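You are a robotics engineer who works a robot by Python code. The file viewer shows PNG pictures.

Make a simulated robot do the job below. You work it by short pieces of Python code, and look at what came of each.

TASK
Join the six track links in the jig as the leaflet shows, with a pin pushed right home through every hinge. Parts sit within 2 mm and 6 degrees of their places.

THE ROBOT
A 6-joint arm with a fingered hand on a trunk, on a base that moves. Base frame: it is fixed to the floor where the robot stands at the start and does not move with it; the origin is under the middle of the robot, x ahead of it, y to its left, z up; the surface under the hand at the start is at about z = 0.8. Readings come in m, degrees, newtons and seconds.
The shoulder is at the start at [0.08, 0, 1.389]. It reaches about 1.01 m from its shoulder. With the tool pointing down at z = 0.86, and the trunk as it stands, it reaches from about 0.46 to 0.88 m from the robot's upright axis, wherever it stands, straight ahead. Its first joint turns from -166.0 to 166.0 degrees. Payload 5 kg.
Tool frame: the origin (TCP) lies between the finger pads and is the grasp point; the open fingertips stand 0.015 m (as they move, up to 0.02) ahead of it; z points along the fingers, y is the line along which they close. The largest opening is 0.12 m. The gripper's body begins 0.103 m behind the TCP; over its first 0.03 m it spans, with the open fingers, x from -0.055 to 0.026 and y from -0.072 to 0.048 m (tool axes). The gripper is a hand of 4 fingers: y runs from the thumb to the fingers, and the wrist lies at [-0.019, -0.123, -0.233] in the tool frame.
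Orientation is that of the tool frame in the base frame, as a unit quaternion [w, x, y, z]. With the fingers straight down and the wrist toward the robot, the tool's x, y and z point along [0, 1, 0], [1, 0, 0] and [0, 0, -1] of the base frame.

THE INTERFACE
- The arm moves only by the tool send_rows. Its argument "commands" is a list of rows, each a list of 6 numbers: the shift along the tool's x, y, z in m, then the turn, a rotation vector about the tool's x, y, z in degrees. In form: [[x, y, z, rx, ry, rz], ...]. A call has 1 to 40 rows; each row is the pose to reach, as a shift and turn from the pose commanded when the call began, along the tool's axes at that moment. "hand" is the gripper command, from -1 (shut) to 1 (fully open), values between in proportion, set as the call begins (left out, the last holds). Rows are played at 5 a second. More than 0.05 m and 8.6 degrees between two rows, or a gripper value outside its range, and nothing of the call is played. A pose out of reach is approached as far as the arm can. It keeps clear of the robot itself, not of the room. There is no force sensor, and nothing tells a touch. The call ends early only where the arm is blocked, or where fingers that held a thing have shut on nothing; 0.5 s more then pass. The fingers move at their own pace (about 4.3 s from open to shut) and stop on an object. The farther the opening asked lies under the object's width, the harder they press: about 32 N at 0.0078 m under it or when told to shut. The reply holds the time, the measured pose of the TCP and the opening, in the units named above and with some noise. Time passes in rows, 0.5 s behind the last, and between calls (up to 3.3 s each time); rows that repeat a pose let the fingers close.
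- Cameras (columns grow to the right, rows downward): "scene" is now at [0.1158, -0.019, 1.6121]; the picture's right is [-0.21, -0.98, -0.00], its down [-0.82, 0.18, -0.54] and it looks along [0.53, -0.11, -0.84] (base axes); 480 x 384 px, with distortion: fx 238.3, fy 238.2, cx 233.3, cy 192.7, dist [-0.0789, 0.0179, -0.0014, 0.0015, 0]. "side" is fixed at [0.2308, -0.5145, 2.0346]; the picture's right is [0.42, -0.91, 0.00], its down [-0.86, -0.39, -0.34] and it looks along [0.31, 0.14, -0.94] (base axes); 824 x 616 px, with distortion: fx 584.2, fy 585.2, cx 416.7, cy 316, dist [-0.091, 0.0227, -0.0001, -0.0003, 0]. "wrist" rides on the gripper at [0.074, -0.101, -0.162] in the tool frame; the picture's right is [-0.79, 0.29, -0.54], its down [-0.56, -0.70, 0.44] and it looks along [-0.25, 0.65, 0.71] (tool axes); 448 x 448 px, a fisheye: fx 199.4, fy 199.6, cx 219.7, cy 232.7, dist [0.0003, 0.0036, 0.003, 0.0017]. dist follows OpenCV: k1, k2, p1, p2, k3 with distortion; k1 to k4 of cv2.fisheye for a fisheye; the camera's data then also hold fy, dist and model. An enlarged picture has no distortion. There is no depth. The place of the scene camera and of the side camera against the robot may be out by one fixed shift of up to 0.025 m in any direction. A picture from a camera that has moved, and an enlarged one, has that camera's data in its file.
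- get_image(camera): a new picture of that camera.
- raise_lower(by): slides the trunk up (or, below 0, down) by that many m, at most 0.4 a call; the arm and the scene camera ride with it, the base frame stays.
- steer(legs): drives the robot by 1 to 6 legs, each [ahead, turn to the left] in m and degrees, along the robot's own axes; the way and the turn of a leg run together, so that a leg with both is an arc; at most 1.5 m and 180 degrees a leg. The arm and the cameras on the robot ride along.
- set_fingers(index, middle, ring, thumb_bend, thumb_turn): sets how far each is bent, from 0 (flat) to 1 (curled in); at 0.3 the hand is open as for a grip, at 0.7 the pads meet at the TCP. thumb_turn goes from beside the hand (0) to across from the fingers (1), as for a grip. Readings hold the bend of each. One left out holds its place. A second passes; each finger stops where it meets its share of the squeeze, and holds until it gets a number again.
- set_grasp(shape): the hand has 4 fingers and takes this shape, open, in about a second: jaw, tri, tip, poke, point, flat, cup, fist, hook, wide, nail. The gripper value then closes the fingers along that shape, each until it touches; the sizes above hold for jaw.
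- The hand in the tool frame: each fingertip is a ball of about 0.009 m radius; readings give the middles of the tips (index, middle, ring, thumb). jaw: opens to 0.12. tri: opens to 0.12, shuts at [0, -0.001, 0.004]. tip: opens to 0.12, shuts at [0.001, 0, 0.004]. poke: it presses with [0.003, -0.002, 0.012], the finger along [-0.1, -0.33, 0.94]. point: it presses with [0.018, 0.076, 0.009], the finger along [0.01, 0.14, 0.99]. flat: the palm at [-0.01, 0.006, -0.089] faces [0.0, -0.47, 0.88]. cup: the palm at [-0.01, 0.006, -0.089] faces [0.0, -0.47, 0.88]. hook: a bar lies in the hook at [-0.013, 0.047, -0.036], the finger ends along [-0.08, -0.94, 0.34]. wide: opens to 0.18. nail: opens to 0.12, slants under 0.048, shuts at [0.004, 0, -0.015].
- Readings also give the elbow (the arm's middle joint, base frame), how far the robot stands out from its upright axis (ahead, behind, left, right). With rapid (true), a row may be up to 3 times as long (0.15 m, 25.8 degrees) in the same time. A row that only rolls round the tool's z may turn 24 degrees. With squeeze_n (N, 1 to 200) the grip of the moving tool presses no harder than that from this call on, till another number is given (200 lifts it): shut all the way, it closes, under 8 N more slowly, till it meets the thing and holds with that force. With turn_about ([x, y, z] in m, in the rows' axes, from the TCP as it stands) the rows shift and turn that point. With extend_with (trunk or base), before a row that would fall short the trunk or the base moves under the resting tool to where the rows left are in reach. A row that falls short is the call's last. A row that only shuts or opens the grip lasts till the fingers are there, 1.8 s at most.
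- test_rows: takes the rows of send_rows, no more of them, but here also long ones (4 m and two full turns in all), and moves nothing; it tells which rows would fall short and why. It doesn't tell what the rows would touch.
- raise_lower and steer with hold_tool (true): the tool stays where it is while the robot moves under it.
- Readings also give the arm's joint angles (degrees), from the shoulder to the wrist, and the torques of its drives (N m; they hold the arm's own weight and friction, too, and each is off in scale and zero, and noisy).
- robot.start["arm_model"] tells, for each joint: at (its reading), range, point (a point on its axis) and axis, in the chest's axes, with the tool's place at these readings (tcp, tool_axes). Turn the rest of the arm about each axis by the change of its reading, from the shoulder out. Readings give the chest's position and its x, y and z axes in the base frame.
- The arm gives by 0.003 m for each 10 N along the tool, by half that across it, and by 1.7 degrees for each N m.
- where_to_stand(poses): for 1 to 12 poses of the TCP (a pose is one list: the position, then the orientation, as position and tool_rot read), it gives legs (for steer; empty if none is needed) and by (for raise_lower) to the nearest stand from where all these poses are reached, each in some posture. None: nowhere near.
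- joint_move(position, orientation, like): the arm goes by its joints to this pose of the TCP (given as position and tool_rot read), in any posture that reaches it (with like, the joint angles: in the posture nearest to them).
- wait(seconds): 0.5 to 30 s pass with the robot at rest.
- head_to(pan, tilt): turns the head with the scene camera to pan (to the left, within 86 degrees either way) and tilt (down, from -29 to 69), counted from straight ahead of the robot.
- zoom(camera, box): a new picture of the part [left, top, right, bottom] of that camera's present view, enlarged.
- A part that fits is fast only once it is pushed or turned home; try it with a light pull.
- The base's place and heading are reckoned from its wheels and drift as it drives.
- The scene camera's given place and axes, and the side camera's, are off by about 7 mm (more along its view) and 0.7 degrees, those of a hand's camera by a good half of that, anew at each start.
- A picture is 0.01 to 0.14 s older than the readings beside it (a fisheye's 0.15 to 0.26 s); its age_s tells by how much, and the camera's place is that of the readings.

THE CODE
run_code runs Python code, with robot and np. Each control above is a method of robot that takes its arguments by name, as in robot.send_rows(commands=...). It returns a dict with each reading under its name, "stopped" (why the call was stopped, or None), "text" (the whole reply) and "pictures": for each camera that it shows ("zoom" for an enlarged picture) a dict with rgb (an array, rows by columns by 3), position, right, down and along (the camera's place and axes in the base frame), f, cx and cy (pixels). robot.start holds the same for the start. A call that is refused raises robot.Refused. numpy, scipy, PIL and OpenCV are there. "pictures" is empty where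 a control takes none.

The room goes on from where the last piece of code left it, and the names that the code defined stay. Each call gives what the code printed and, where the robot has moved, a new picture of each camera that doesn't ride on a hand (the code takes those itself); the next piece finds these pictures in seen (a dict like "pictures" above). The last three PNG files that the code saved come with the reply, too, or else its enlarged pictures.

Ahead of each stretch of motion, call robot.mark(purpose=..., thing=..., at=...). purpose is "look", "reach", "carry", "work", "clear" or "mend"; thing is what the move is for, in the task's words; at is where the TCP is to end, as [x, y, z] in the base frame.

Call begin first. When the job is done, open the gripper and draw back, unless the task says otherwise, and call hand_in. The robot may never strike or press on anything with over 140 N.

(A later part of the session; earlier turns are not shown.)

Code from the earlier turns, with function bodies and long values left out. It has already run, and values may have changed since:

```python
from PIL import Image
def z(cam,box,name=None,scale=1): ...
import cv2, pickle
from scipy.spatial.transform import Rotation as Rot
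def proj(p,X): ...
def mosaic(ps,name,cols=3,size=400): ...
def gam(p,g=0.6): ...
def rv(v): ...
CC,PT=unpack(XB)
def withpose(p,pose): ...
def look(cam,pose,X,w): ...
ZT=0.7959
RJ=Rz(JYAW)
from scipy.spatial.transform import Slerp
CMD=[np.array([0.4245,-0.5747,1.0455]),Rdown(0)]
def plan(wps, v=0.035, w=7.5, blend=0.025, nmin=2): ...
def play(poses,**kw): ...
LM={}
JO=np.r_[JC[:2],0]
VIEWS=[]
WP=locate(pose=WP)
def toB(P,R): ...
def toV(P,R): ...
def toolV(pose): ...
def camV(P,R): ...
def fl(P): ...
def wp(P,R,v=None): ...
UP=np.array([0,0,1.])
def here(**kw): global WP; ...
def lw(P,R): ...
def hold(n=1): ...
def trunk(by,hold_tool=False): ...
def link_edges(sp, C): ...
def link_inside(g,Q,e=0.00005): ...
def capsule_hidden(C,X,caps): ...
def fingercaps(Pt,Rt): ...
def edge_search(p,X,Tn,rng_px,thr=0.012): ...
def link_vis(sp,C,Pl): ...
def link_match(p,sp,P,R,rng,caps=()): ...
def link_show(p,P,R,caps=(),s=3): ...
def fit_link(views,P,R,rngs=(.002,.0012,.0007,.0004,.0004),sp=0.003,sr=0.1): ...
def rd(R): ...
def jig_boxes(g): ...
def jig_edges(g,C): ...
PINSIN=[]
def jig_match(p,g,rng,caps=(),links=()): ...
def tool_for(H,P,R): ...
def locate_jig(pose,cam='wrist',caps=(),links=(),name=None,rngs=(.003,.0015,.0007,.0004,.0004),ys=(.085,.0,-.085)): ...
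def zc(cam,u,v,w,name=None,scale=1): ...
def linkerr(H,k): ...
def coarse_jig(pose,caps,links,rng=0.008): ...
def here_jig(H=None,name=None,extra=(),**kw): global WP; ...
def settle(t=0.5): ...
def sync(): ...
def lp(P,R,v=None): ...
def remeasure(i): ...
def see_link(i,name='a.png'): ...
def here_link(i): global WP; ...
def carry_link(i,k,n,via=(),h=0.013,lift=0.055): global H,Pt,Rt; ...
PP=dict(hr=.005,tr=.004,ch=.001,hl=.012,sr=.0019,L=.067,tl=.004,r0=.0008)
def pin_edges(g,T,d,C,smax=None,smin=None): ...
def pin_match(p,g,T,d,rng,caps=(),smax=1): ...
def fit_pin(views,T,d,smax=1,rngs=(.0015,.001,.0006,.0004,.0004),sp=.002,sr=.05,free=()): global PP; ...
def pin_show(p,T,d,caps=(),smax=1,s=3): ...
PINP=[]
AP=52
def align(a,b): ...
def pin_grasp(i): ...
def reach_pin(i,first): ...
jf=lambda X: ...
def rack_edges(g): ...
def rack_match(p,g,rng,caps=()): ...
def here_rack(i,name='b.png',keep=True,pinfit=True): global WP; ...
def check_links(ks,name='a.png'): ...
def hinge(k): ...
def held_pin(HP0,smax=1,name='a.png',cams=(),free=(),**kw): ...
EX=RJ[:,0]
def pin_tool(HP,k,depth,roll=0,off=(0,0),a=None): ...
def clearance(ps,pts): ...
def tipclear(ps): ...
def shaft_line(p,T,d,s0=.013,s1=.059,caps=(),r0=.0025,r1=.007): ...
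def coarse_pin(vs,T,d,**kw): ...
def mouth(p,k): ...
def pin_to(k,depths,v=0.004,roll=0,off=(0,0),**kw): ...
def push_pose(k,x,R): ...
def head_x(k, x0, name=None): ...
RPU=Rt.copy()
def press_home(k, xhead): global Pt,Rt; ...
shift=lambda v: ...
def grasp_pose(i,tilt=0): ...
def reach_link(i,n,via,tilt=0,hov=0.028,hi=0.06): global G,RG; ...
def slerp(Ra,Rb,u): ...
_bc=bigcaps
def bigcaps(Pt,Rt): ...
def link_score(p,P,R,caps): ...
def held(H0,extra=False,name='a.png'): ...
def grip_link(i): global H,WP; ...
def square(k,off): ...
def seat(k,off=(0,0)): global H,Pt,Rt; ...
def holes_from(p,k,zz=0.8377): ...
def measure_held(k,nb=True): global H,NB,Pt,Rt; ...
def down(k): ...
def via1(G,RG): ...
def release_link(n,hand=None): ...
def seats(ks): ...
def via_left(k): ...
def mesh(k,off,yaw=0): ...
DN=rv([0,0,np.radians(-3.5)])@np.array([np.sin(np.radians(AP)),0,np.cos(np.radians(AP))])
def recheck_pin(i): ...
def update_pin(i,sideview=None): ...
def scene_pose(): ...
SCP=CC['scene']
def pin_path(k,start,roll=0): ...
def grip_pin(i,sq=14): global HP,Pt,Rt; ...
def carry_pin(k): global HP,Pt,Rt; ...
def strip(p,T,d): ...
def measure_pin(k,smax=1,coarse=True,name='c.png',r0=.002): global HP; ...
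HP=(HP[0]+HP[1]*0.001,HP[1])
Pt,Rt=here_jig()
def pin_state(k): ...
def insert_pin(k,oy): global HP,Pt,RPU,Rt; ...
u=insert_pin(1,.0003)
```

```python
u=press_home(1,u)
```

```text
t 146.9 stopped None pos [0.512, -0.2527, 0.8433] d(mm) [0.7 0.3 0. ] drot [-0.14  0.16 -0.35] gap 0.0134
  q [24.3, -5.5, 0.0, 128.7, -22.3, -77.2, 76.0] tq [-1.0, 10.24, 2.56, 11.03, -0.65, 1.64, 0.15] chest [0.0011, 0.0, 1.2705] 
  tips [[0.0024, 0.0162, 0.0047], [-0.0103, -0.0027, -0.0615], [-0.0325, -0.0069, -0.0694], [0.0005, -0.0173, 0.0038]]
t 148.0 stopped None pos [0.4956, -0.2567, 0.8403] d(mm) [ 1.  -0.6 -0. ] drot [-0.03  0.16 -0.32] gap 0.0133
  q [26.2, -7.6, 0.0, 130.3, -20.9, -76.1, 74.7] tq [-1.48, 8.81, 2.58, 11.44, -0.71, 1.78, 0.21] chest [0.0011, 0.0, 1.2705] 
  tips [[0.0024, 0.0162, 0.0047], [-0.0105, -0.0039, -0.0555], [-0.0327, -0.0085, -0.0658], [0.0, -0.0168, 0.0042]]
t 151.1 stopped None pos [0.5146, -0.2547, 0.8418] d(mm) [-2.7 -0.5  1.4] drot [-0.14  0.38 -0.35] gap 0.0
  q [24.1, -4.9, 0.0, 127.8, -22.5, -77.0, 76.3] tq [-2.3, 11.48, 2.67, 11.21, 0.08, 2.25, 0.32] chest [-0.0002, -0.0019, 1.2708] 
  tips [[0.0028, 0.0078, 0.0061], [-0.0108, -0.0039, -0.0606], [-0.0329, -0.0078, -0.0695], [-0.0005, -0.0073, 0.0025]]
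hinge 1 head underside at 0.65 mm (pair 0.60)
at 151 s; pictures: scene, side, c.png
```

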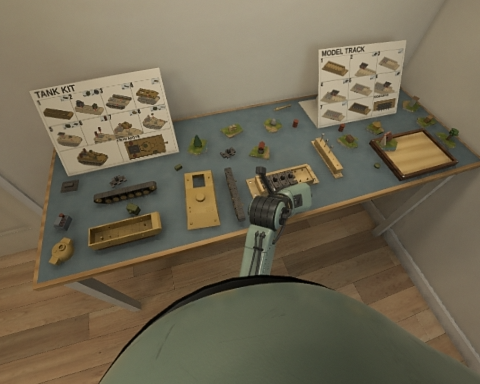

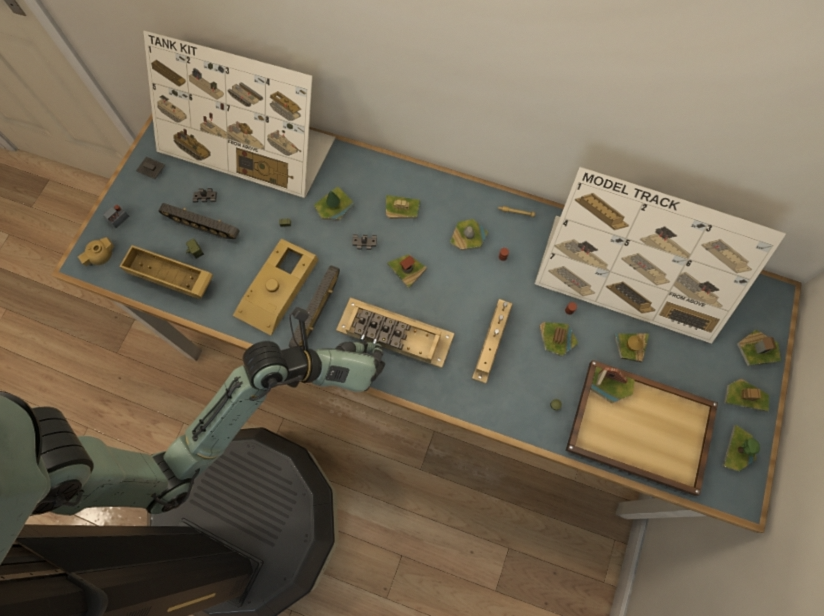

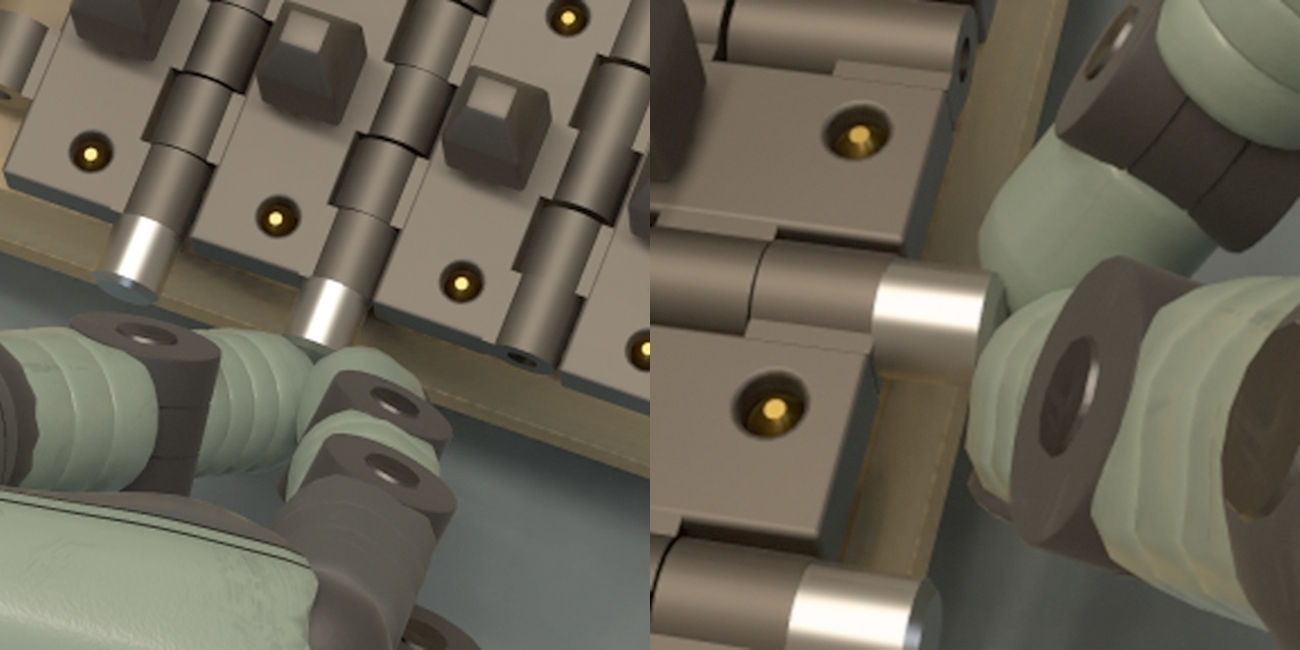

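```python
PC=np.array([0.0008,-0.0003,0.0029]); DN=rv([0,0,np.radians(-4.5)])@np.array([np.sin(np.radians(AP)),0,np.cos(np.radians(AP))])
def clear_pin(k):
    PINSIN.append(k); robot.mark(purpose='clear',thing='pin %d'%(k+1),at=fl(CMD[0]-EX*0.016))
    play(plan([(CMD[0]-EX*0.016,CMD[1],0.012)]))
def pin_path(k,start,roll=0):
    G,RG=pin_tool(HP,k,-0.006,roll); P0_,R0_=toV(*start); sl=Slerp([0,1],Rot.from_matrix([R0_,RG])); tp_=HP[0]+HP[1]*PP['L']
    a=jf(P0_+R0_@tp_); e=jf(G+RG@tp_)
    b=np.array([-0.045-max(0,a[0])*0.1,a[1]+0.01,ZT+0.085+max(0,a[0])*0.2]); c=np.array([-0.078,e[1]-0.04,ZT+0.06]); w=[]
    for u in np.linspace(0,1,17)[1:]:
        X=JO+RJ@((1-u)**3*a+3*u*(1-u)**2*b+3*u*u*(1-u)*c+u**3*e); R=sl(u).as_matrix(); w.append(wp(X-R@tp_,R))
    return w
def jig_to_pin(i):
    global Pt,Rt
    sv_=look('side',CC['side'],PINP[i][0]-UP*.015,50); G,RG=pin_grasp(i)
    reach_pin(i,[(CMD[0]+np.array([0.0,-0.035,0.052]),slerp(CMD[1],RG,.2))])
    Pt,Rt=here_rack(i); update_pin(i,sv_)
clear_pin(1); jig_to_pin(2); seats([0,1,2,3]); head_x(0,0); head_x(1,0);
```

```text
t 152.2 stopped None pos [0.5025, -0.2557, 0.8423] d(mm) [ 1.2 -0.3  1.9] drot [-0.07  0.38 -0.21] gap 0.0
  q [25.5, -6.8, 0.0, 129.5, -21.5, -76.3, 75.3] tq [-1.04, 9.65, 2.31, 11.35, -0.72, 1.56, 0.24] chest [-0.0007, 0.0011, 1.272] 
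  tips [[0.003, 0.0075, 0.0064], [-0.0107, -0.0041, -0.0618], [-0.0332, -0.0074, -0.0707], [-0.0013, -0.0064, 0.0046]]
test 24 every row is in reach
fingertips at the last pose, as now bent (base frame): [[0.66, -0.477, 0.882], [0.619, -0.455, 0.933], [0.62, -0.464, 0.956], [0.648, -0.488, 0.886]]
t 157.9 stopped None pos [0.6511, -0.4797, 0.8868] d(mm) [-1.   0.4  0. ] drot [ 0.15  0.16 -0.08] gap 0.0208
  q [51.2, 31.1, 0.0, 81.7, 46.1, -68.9, -109.4] tq [-0.66, 24.04, 2.55, 11.61, 1.55, 1.37, 0.31] chest [-0.0009, 0.001, 1.272] 
  tips [[0.0013, 0.0212, 0.0048], [-0.0109, -0.0045, -0.0553], [-0.0324, -0.008, -0.0656], [-0.0003, -0.0217, 0.0033]]
rack fit n [134, 115, 239] med 0.25
 toolV [ 0.6527 -0.4855  0.883 ] err mm [0.11 0.07 0.54] deg [0.16 0.08 0.02]
pin fit n [84] med 0.16 sd [0.33 0.11 0.1  0.25 0.06]
 pin off [-0.24  0.12  0.14]
pin fit n [84, 67] med 0.23 sd [0.03 0.02 0.03 0.17 0.05]
pin moved [-0.03  0.02  0.06]
slot 0 hole-peg mm [[0.39, 0.10999999999999999], [0.35, 0.09]]
slot 1 hole-peg mm [[0.38999999999999996, 0.43], [0.36, 0.41000000000000003]]
slot 2 hole-peg mm [[0.24, 0.28], [0.24000000000000002, 0.26]]
slot 3 hole-peg mm [[-0.22000000000000003, 0.05], [-0.25, 0.23000000000000004]]
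hinge 0 head underside at 0.35 mm (pair 0.30)
hinge 1 head underside at 0.35 mm (pair 0.30)
at 158 s; pictures: scene, side, b.png
```

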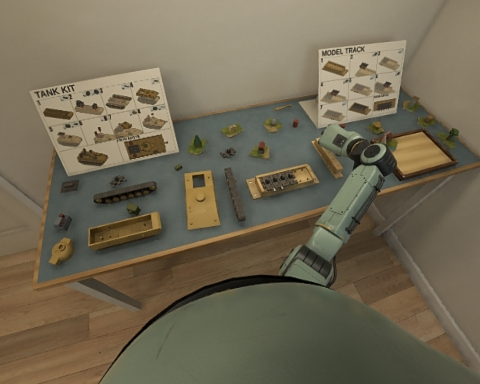

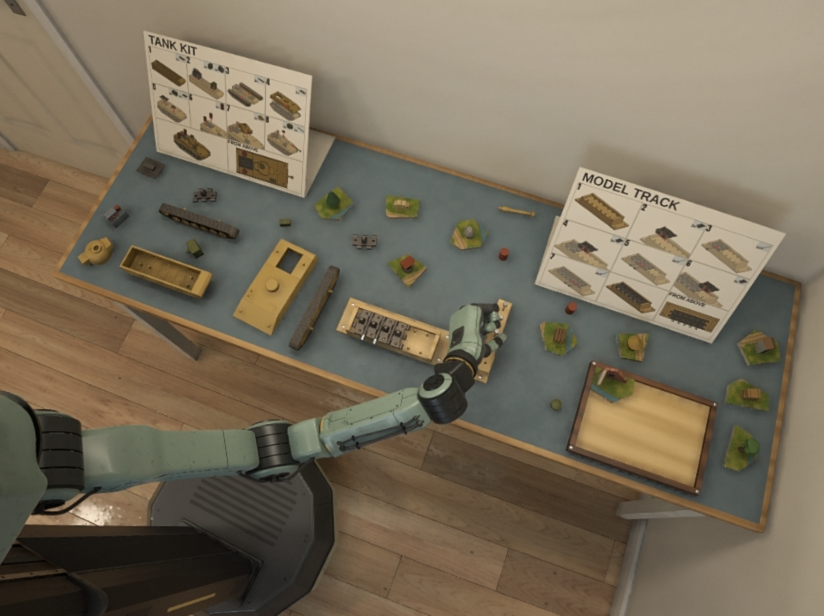

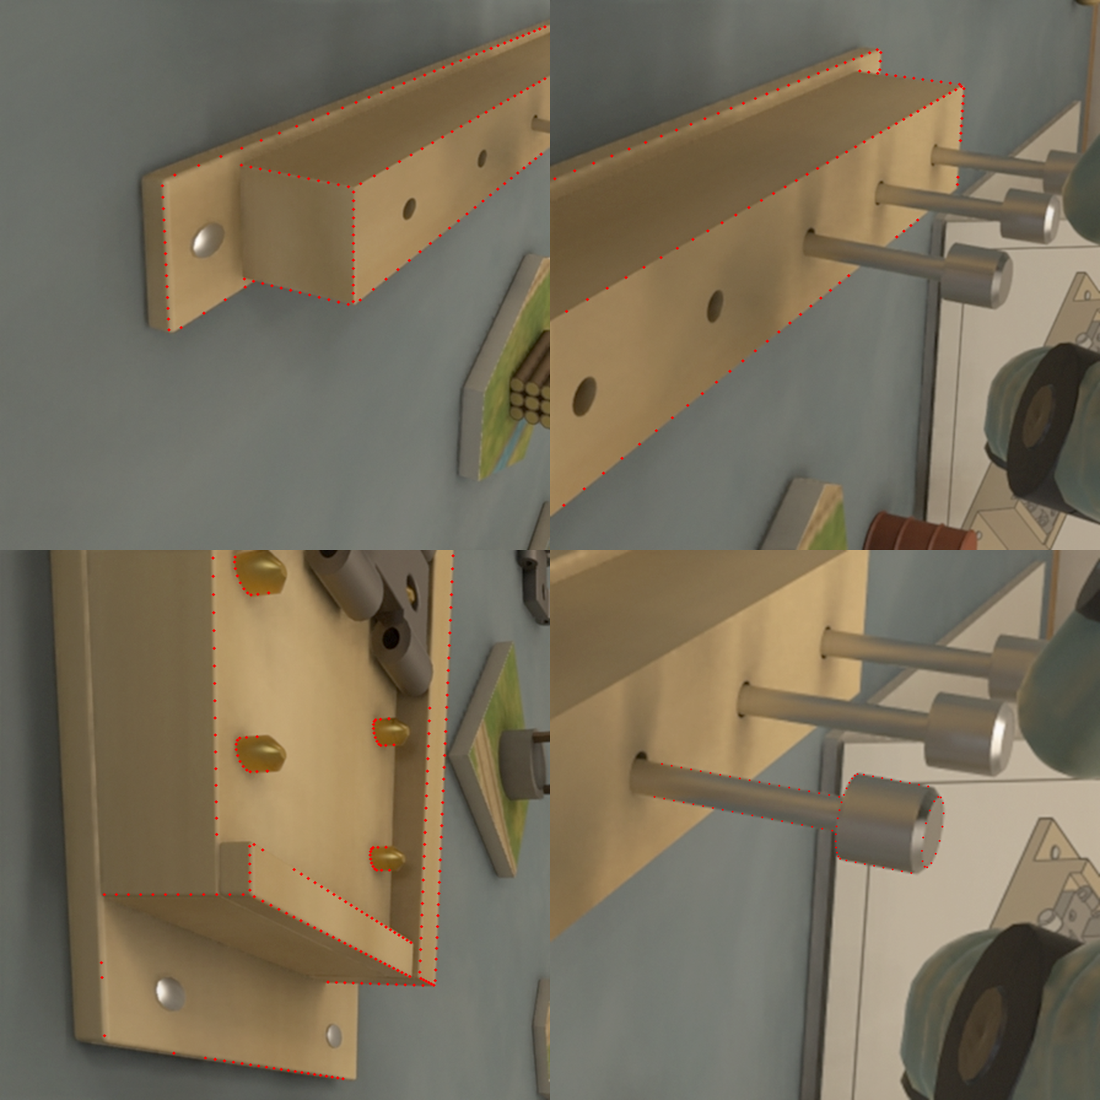

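```python
grip_pin(2); vs=carry_pin(2)
```

```text
t 159.9 stopped None pos [0.6512, -0.4806, 0.8688] d(mm) [-0.8 -0.5  0.5] drot [0.01 0.16 0.07] gap 0.0208
  q [51.2, 30.2, 0.0, 79.8, 47.1, -66.6, -112.0] tq [-0.46, 23.95, 2.56, 11.13, 1.42, 1.08, 0.41] chest [-0.0009, 0.0011, 1.272] 
  tips [[0.0013, 0.0212, 0.0048], [-0.0109, -0.0045, -0.0553], [-0.0324, -0.008, -0.0656], [-0.0003, -0.0217, 0.0033]]
t 161.4 stopped None pos [0.6517, -0.4802, 0.8691] d(mm) [-0.3 -0.1  0.8] drot [-0.05  0.02  0.05] gap 0.0022
  q [51.1, 30.2, 0.0, 79.8, 47.1, -66.6, -111.9] tq [-0.22, 24.17, 2.45, 11.7, 1.27, 1.21, 0.3] chest [-0.0008, 0.001, 1.272] 
  tips [[0.0019, 0.0094, 0.0063], [-0.0111, -0.0041, -0.0638], [-0.0328, -0.0075, -0.0718], [0.0005, -0.0125, 0.0025]]
rack fit n [145, 119, 220] med 0.28
 toolV [ 0.6535 -0.4855  0.8642] err mm [1.07 0.17 0.14] deg [-0.02  0.01  0.09]
pin fit n [55] med 0.17 sd [0.41 0.13 0.11 0.65 0.12]
pin in hand: pinch pt [ 1.49 -0.95  2.33] dir [ 0.7866 -0.0552  0.615 ] change [0.71 0.12 0.13] [ 0.05 -0.45 -0.11]
Traceback (most recent call last):
  File "code75", line 2, in <module>
    grip_pin(2); vs=carry_pin(2)
    ~~~~~~~~^^^
  File "code69", line 22, in grip_pin
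    assert 0.0025<r['finger_gap']<0.011 and np.linalg.norm(HP[0]+HP[1]*.005-PC)<0.0035
           ^^^^^^^^^^^^^^^^^^^^^^^^^^^^^^^^^^^^^^^^^^^^^^^^^^^^^^^^^^^^^^^^^^^^^^^^^^^
AssertionError
at 161 s; pictures: scene, side, b.png, a.png
```

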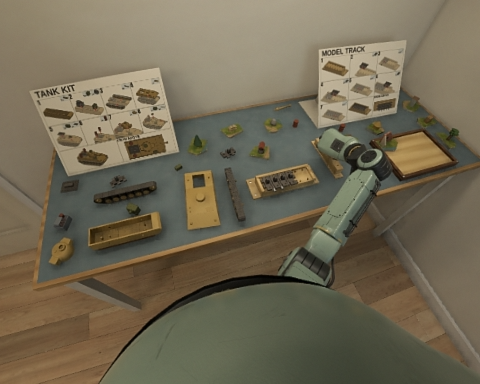

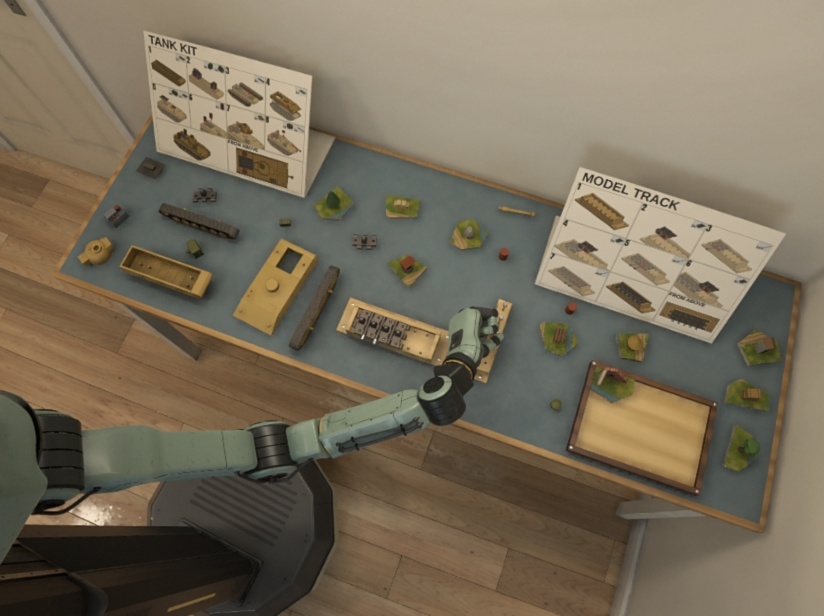

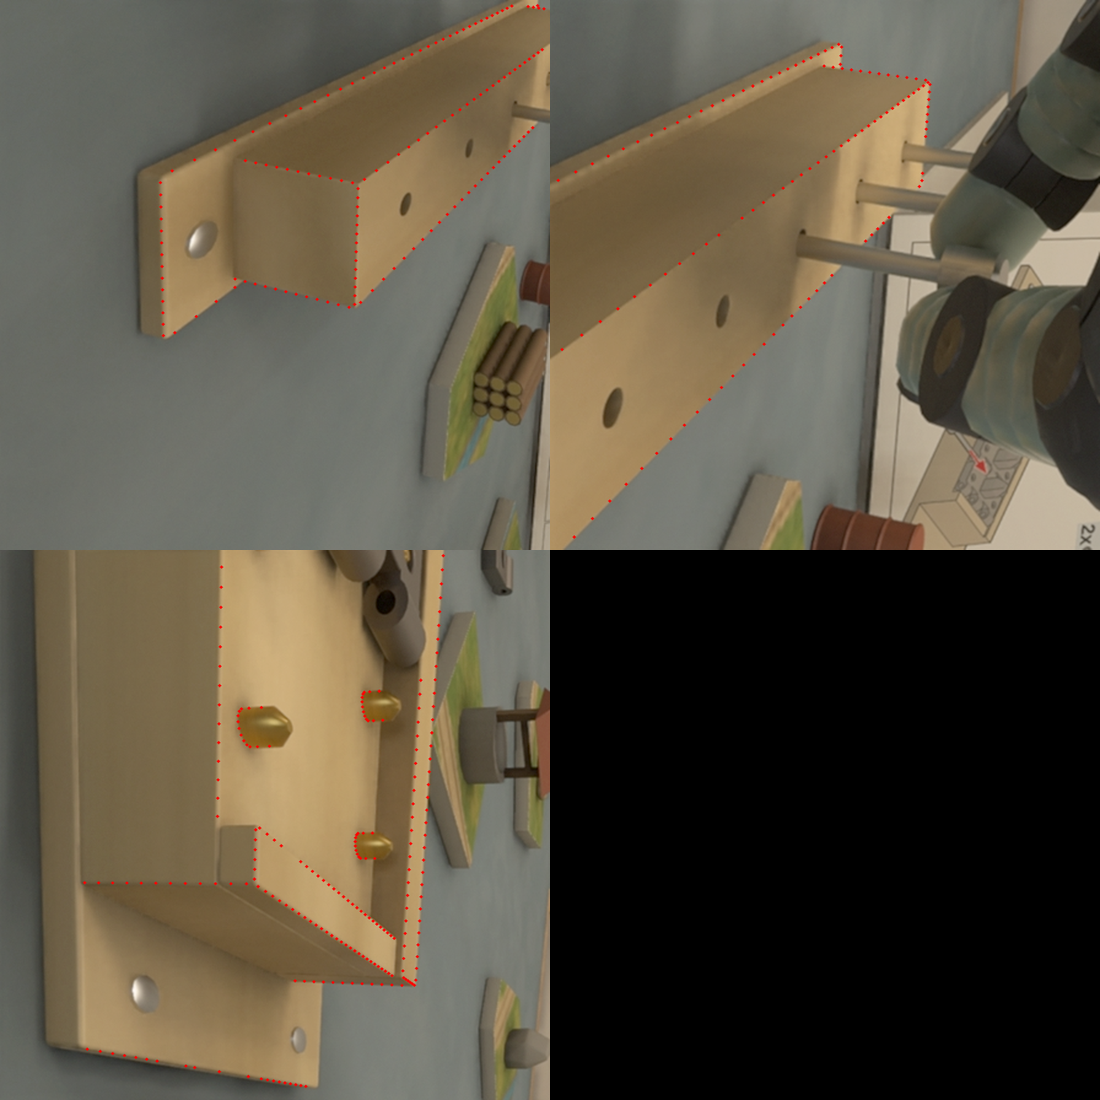

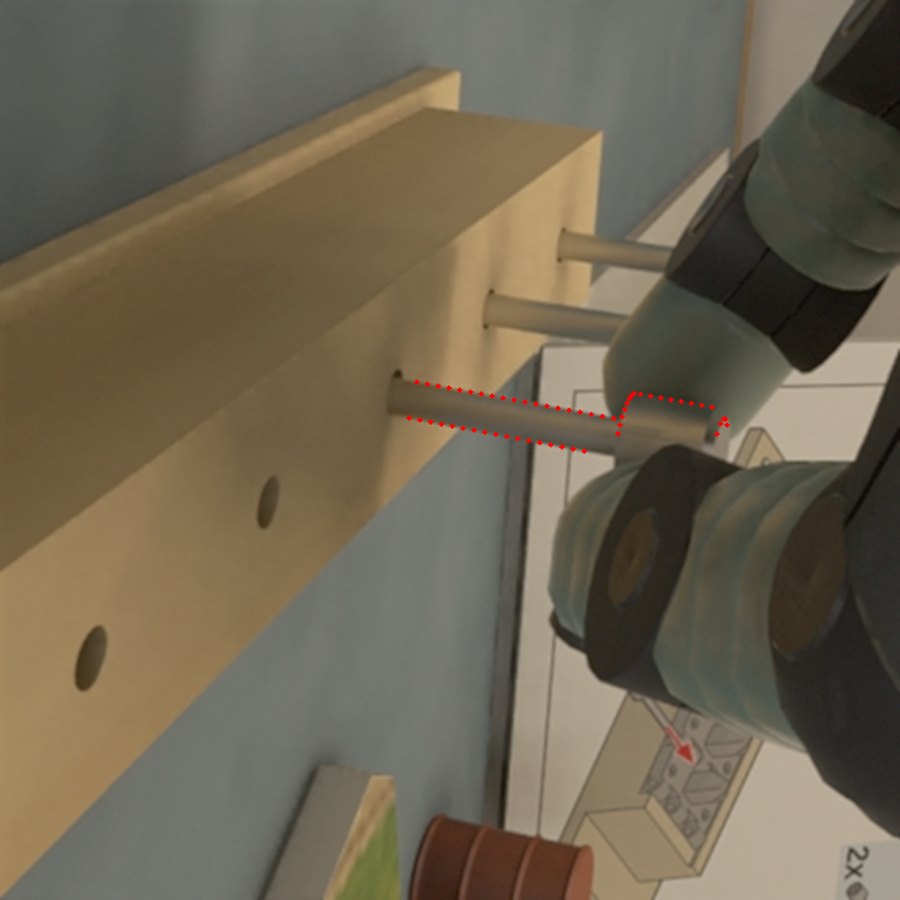

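```python
def grip_pin(i,sq=14):
    global HP,Pt,Rt
    sync(); G,RG=pin_grasp(i); LM.pop('P%d'%i,None)
    play(plan([lp(G,RG,0.007)])); r=play(hold(),hand=-1,squeeze_n=sq)
    Pt,Rt=here_rack(i,keep=False,pinfit=False); T,d=PINP[i]
    HP=held_pin((Rt.T@(T-Pt),Rt.T@d),smax=.035,sp=.0004,sr=.01)
    assert 0.0015<r['finger_gap']<0.011 and np.linalg.norm(HP[0]+HP[1]*.005-PC)<0.0035
vs=carry_pin(2)
```

```text
test 27 every row is in reach
fingertips at the last pose, as now bent (base frame): [[0.475, -0.296, 0.837], [0.422, -0.284, 0.883], [0.399, -0.281, 0.877], [0.471, -0.274, 0.838]]
tip clearance 0.0162
t 167.3 stopped None pos [0.4691, -0.2873, 0.841] d(mm) [-0.1 -0.7  1.2] drot [ 0.15  0.23 -0.09] gap 0.002
  q [36.4, -8.9, 0.0, 131.2, -10.5, -72.3, 63.8] tq [-1.13, 8.24, 2.59, 11.8, -0.33, 1.72, 0.19] chest [-0.001, 0.0011, 1.272] 
  tips [[0.0019, 0.0094, 0.0063], [-0.0111, -0.003, -0.0695], [-0.0329, -0.0052, -0.078], [0.0005, -0.0125, 0.0025]]
coarse [23.2123  0.0004  0.0004]
jig fit n 540 med 0.32 sd [0.17 0.13 0.14 0.02 0.05 0.02]
 toolV [ 0.4717 -0.2906  0.8369] err mm [0.6  0.11 1.06] deg [-0.14  0.49 -0.01]
jig fit n 627 med 0.26 sd [0.57 0.35 0.44 0.02 0.05 0.02]
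  line [-0.7 -3.9] 8.45
  line [ 0.  -3.5] 4.22
  line [0.1 0.2] 3.1
  line [-0.1  0. ] 8.5
  line [-0.1  0. ] 4.52
pin fit n [82, 123, 57] med 0.4 sd [0.03 0.03 0.08 0.11 0.05]
in hand [ 1.86 -1.46  1.39] [ 0.7743 -0.1187  0.6215] turn [ 1.99 -0.66 -2.6 ]
tip vs mouth [-5.76  4.01  0.79] head [-70.64   0.3    2.11]
mouth [array([-0.16,  0.38,  2.1 ]), array([-0.25,  0.18,  2.09]), array([-0.31,  0.16,  2.06])]
at 168 s; pictures: scene, side, c.png
```

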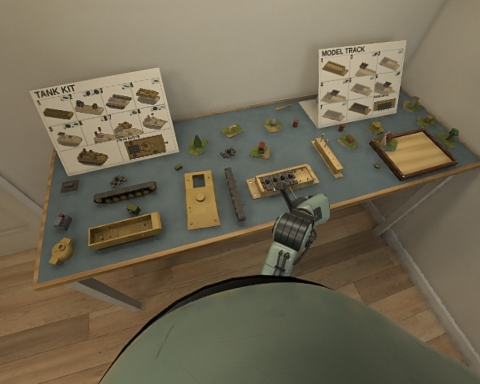

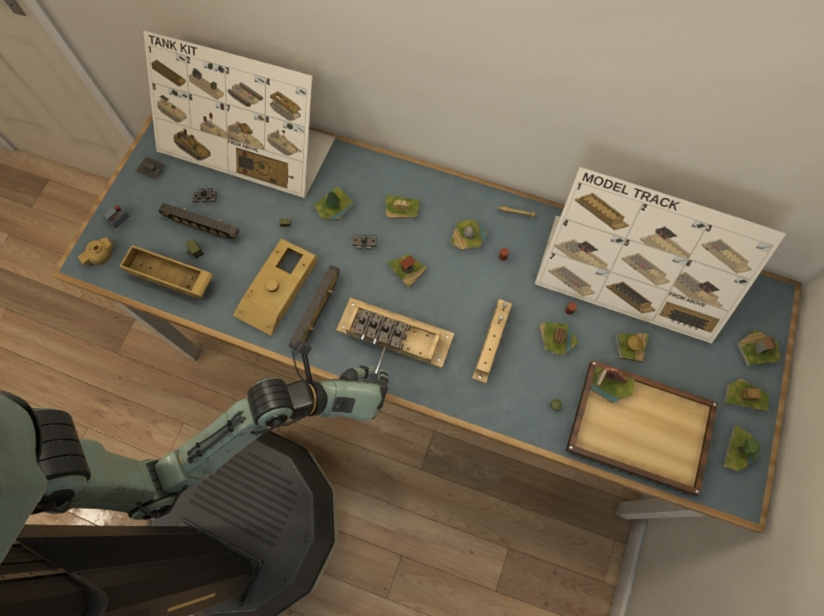

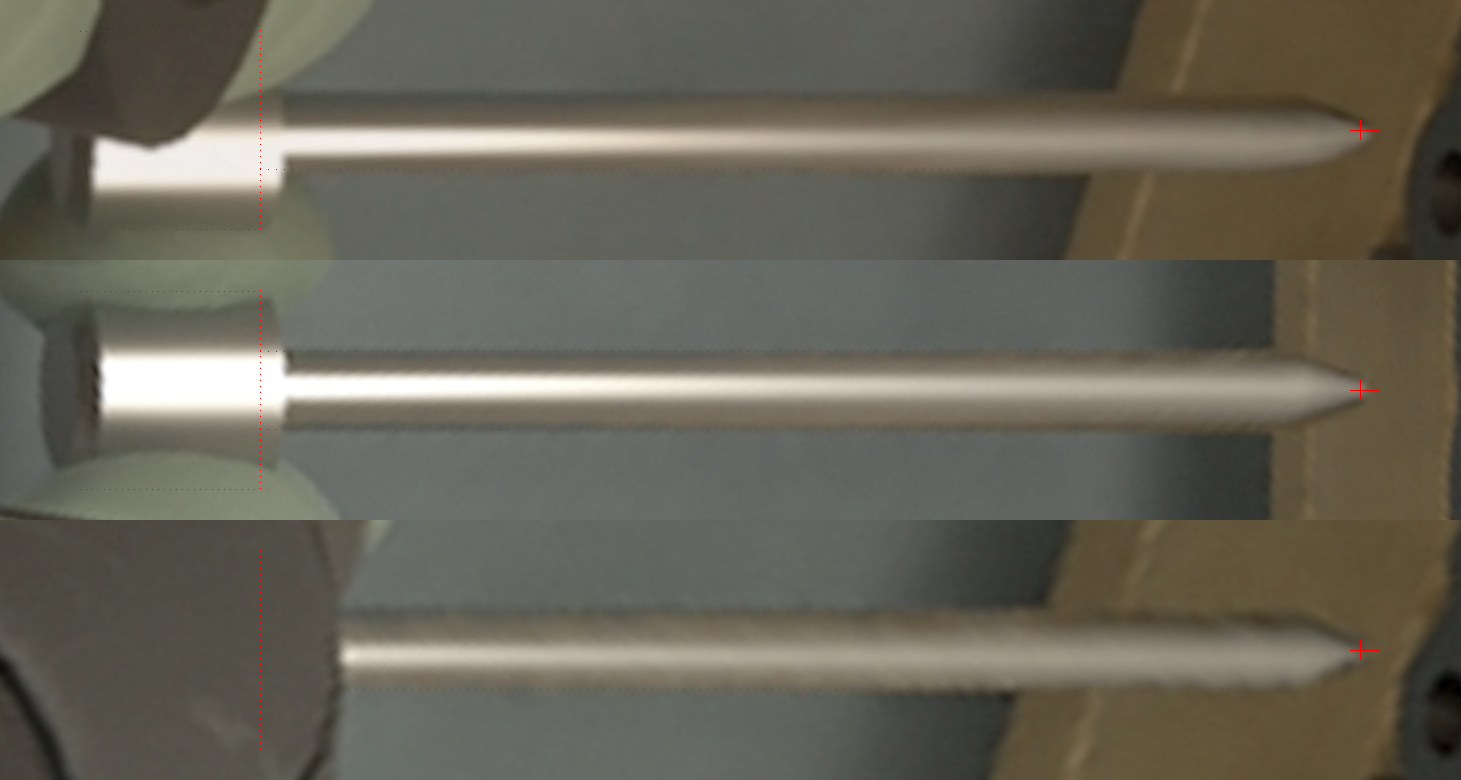

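```python
def aim_pin(k,oy):
    global Pt,Rt
    robot.mark(purpose='work',thing='pin %d'%(k+1),at=fl(toB(*pin_tool(HP,k,0.041))[0]))
    pin_to(k,[-0.003,-0.0013],0.003,off=(oy,0)); Pt,Rt=here_jig(); measure_pin(k,r0=.0015,name='b.png')
    t,hd=pin_state(k); assert np.hypot(t[1]-oy,t[2])<0.0015 and np.abs(hd[1:]).max()<0.002
aim_pin(2,.00025); u=insert_pin(2,.00025)
```

```text
t 169.0 stopped None pos [0.4738, -0.2883, 0.8392] d(mm) [ 0.4 -1.9  1.4] drot [-0.02  0.3   0.03] gap 0.002
  q [34.2, -9.0, 0.0, 130.4, -14.4, -71.8, 69.3] tq [-1.5, 8.84, 2.57, 11.56, -0.47, 1.88, 0.21] chest [-0.0011, 0.0012, 1.272] 
  tips [[0.0019, 0.0094, 0.0063], [-0.0111, -0.003, -0.0695], [-0.0329, -0.0052, -0.078], [0.0005, -0.0125, 0.0025]]
coarse [22.6086  0.0004 -0.0003]
jig fit n 546 med 0.33 sd [0.17 0.13 0.15 0.03 0.05 0.02]
 toolV [ 0.4759 -0.2912  0.8346] err mm [ 0.59 -0.6   0.81] deg [-0.08  0.58  0.01]
  line [-0.1  0. ] 7.03
  line [ 0.2 -0.2] 4.06
  line [-0.1  0.3] 2.87
  line [0. 0.] 7.11
  line [-0.1  0. ] 4.12
pin fit n [82, 117, 72] med 0.34 sd [0.03 0.03 0.08 0.11 0.06]
in hand [ 1.86 -1.49  1.33] [ 0.774  -0.1182  0.6221] turn [-0.02 -0.04  0.02]
tip vs mouth [-1.41 -0.43 -0.33] head [-66.41  -0.42  -0.2 ]
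mouth [array([-0.22,  0.32,  2.12]), array([-0.25,  0.2 ,  2.09]), array([-0.26,  0.15,  2.12])]
t 170.5 stopped None pos [0.4792, -0.2861, 0.8374] d(mm) [-0.6 -0.9 -0.5] drot [-0.01 -0.09  0.12] gap 0.002
  q [33.4, -8.7, 0.0, 129.8, -15.0, -71.3, 70.3] tq [-1.4, 8.82, 2.72, 11.47, -0.48, 1.77, 0.16] chest [-0.001, 0.0011, 1.272] 
  tips [[0.0019, 0.0094, 0.0063], [-0.0111, -0.003, -0.0695], [-0.0329, -0.0052, -0.078], [0.0005, -0.0125, 0.0025]]
coarse [23.0269  0.0011  0.0004]
jig fit n 550 med 0.42 sd [0.18 0.13 0.14 0.03 0.05 0.02]
 toolV [ 0.4822 -0.289   0.8351] err mm [0.51 0.42 1.19] deg [-0.13  0.23  0.02]
  line [-0.2  0.8] 6.23
  line [-0.1  0.2] 4.75
  line [0.1 0.2] 3.25
  line [0. 0.] 6.12
  line [ 0.1 -0.1] 4.72
pin fit n [73, 105, 65] med 0.34 sd [0.03 0.03 0.08 0.13 0.07]
in hand [ 2.04 -1.59  1.19] [ 0.7638 -0.1061  0.6367] turn [-0.53 -1.01  0.47]
tip vs mouth [ 5.06  0.65 -0.2 ] head [-59.93   1.43   0.57]
t 173.3 stopped None pos [0.5154, -0.2837, 0.8381] d(mm) [ 0.7 -0.   0.9] drot [-0.01  0.02  0.12] gap 0.0021
  q [29.6, -4.6, 0.0, 125.7, -18.0, -72.2, 73.5] tq [-0.93, 10.46, 2.44, 11.2, -0.39, 1.73, 0.17] chest [-0.0011, 0.0012, 1.272] 
  tips [[0.0017, 0.0089, 0.0045], [-0.0111, -0.003, -0.0695], [-0.0329, -0.0052, -0.078], [0.0005, -0.0125, 0.0025]]
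coarse [22.7988 -0.0003  0.0004]
jig fit n 559 med 0.41 sd [0.2  0.11 0.13 0.03 0.06 0.02]
 toolV [ 0.5171 -0.2882  0.8339] err mm [ 0.5  -0.01  0.66] deg [-0.15  0.26  0.06]
hinge 2 head underside at -15.10 mm (pair -15.30)
at 174 s; pictures: scene, side, b.png, c.png, a.png
```

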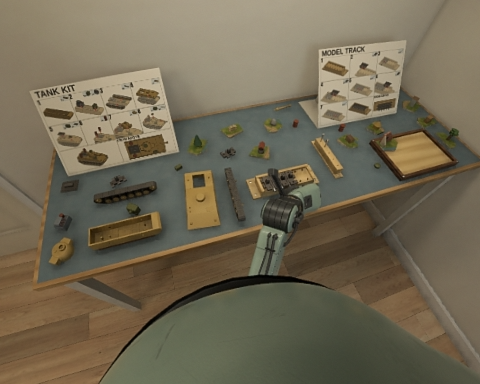

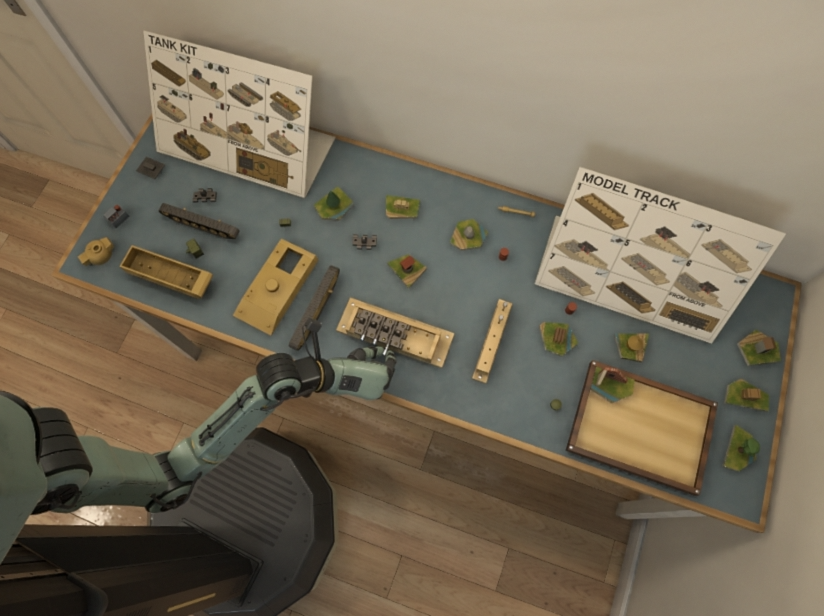

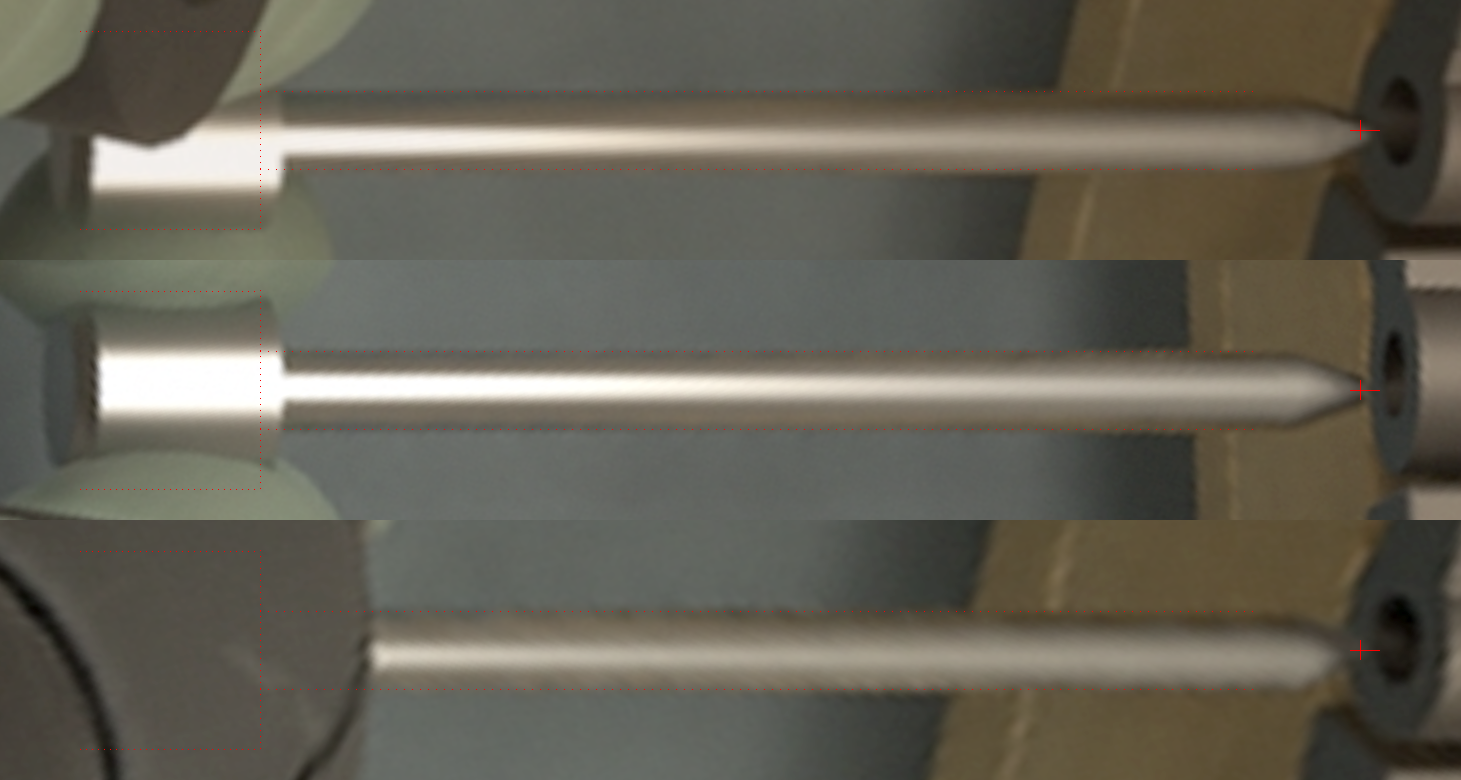

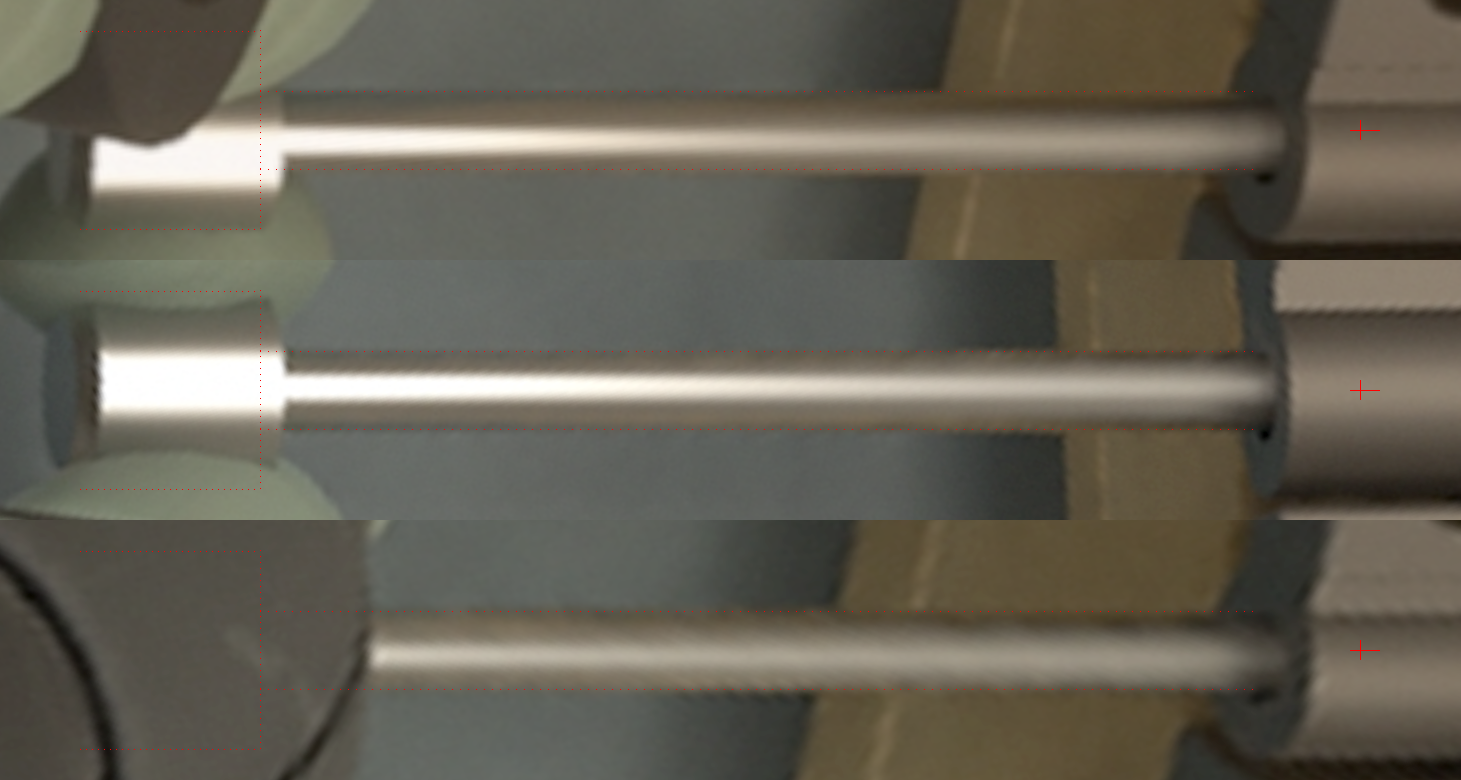

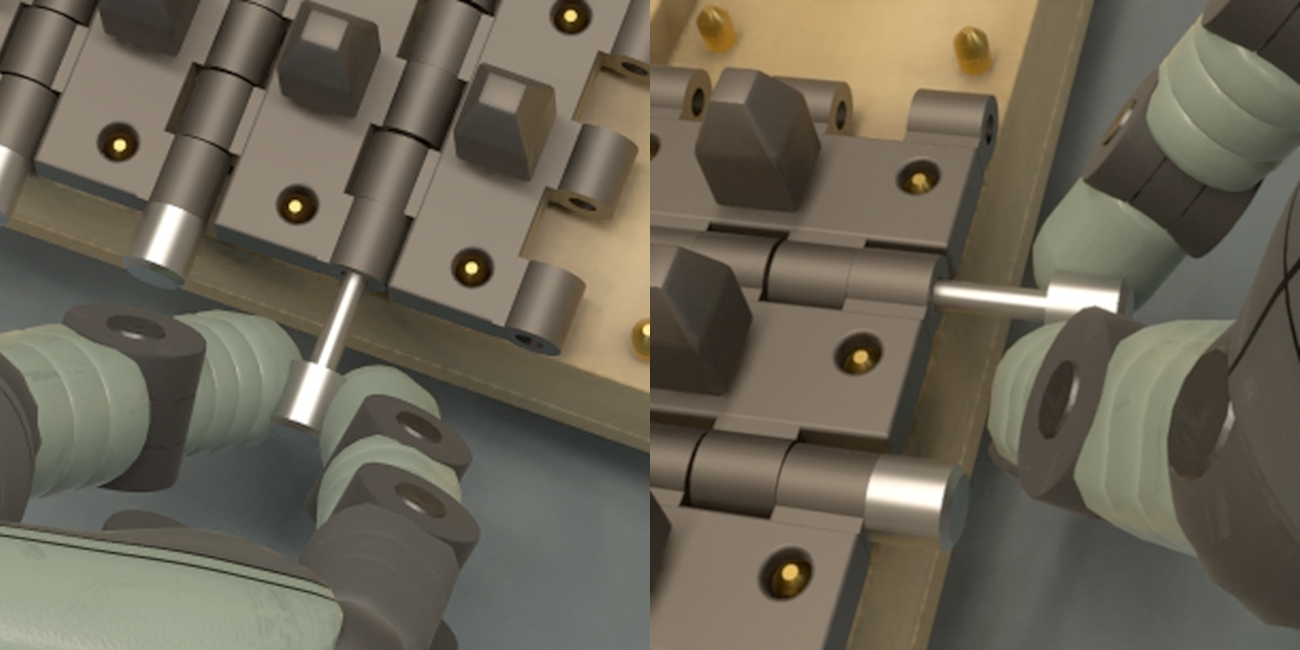

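```python
u=press_home(2,u); assert u>-0.0003
clear_pin(2)
pa=withpose(z('side',[130,20,430,290],'a.png'),CC['side']); pb=withpose(z('scene',[20,60,280,220],'b.png',2),SCP)
```

```text
t 175.4 stopped None pos [0.5154, -0.2836, 0.8382] d(mm) [0.7 0.1 1. ] drot [-0.01 -0.09  0.12] gap 0.0154
  q [29.6, -4.6, 0.0, 125.8, -18.0, -72.2, 73.5] tq [-1.1, 10.38, 2.43, 11.7, -0.66, 1.69, 0.24] chest [-0.001, 0.0011, 1.272] 
  tips [[0.0029, 0.0164, 0.0042], [-0.0111, -0.0037, -0.0589], [-0.0331, -0.0078, -0.0669], [0.0006, -0.0186, 0.0031]]
t 176.7 stopped None pos [0.4952, -0.2844, 0.8411] d(mm) [-0.8  0.1  1.1] drot [-0.01 -0.09  0.12] gap 0.0144
  q [31.4, -6.7, 0.0, 128.3, -16.5, -72.3, 71.8] tq [-1.16, 9.64, 2.52, 11.5, -0.49, 1.83, 0.2] chest [-0.001, 0.0012, 1.272] 
  tips [[0.0029, 0.0164, 0.0042], [-0.0105, -0.0042, -0.056], [-0.033, -0.0079, -0.0651], [-0.0004, -0.0172, 0.0031]]
t 179.8 stopped None pos [0.5172, -0.2841, 0.8409] d(mm) [-2.8 -1.7  0.9] drot [0.03 0.02 0.01] gap 0.0
  q [29.1, -4.0, 0.0, 125.7, -18.4, -73.0, 73.8] tq [-2.31, 13.18, 2.72, 11.38, 0.33, 2.67, 0.4] chest [-0.0014, 0.0006, 1.272] 
  tips [[0.0026, 0.0061, 0.0051], [-0.0104, -0.0042, -0.061], [-0.0327, -0.0065, -0.0707], [-0.0009, -0.0093, 0.0031]]
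hinge 2 head underside at 0.10 mm (pair 0.10)
t 180.9 stopped None pos [0.5056, -0.2845, 0.8408] d(mm) [ 1.5 -0.8  0.8] drot [-0.01 -0.09  0.12] gap 0.0
  q [30.6, -5.6, 0.0, 127.3, -17.1, -72.5, 72.6] tq [-1.26, 10.51, 2.53, 11.12, -0.6, 1.65, 0.26] chest [0.0002, -0.0002, 1.2715] 
  tips [[0.0039, 0.0057, 0.0046], [-0.0113, -0.0038, -0.0611], [-0.0327, -0.0065, -0.0707], [-0.0009, -0.0093, 0.0031]]
at 181 s; pictures: scene, side, c.png, a.png, b.png
```

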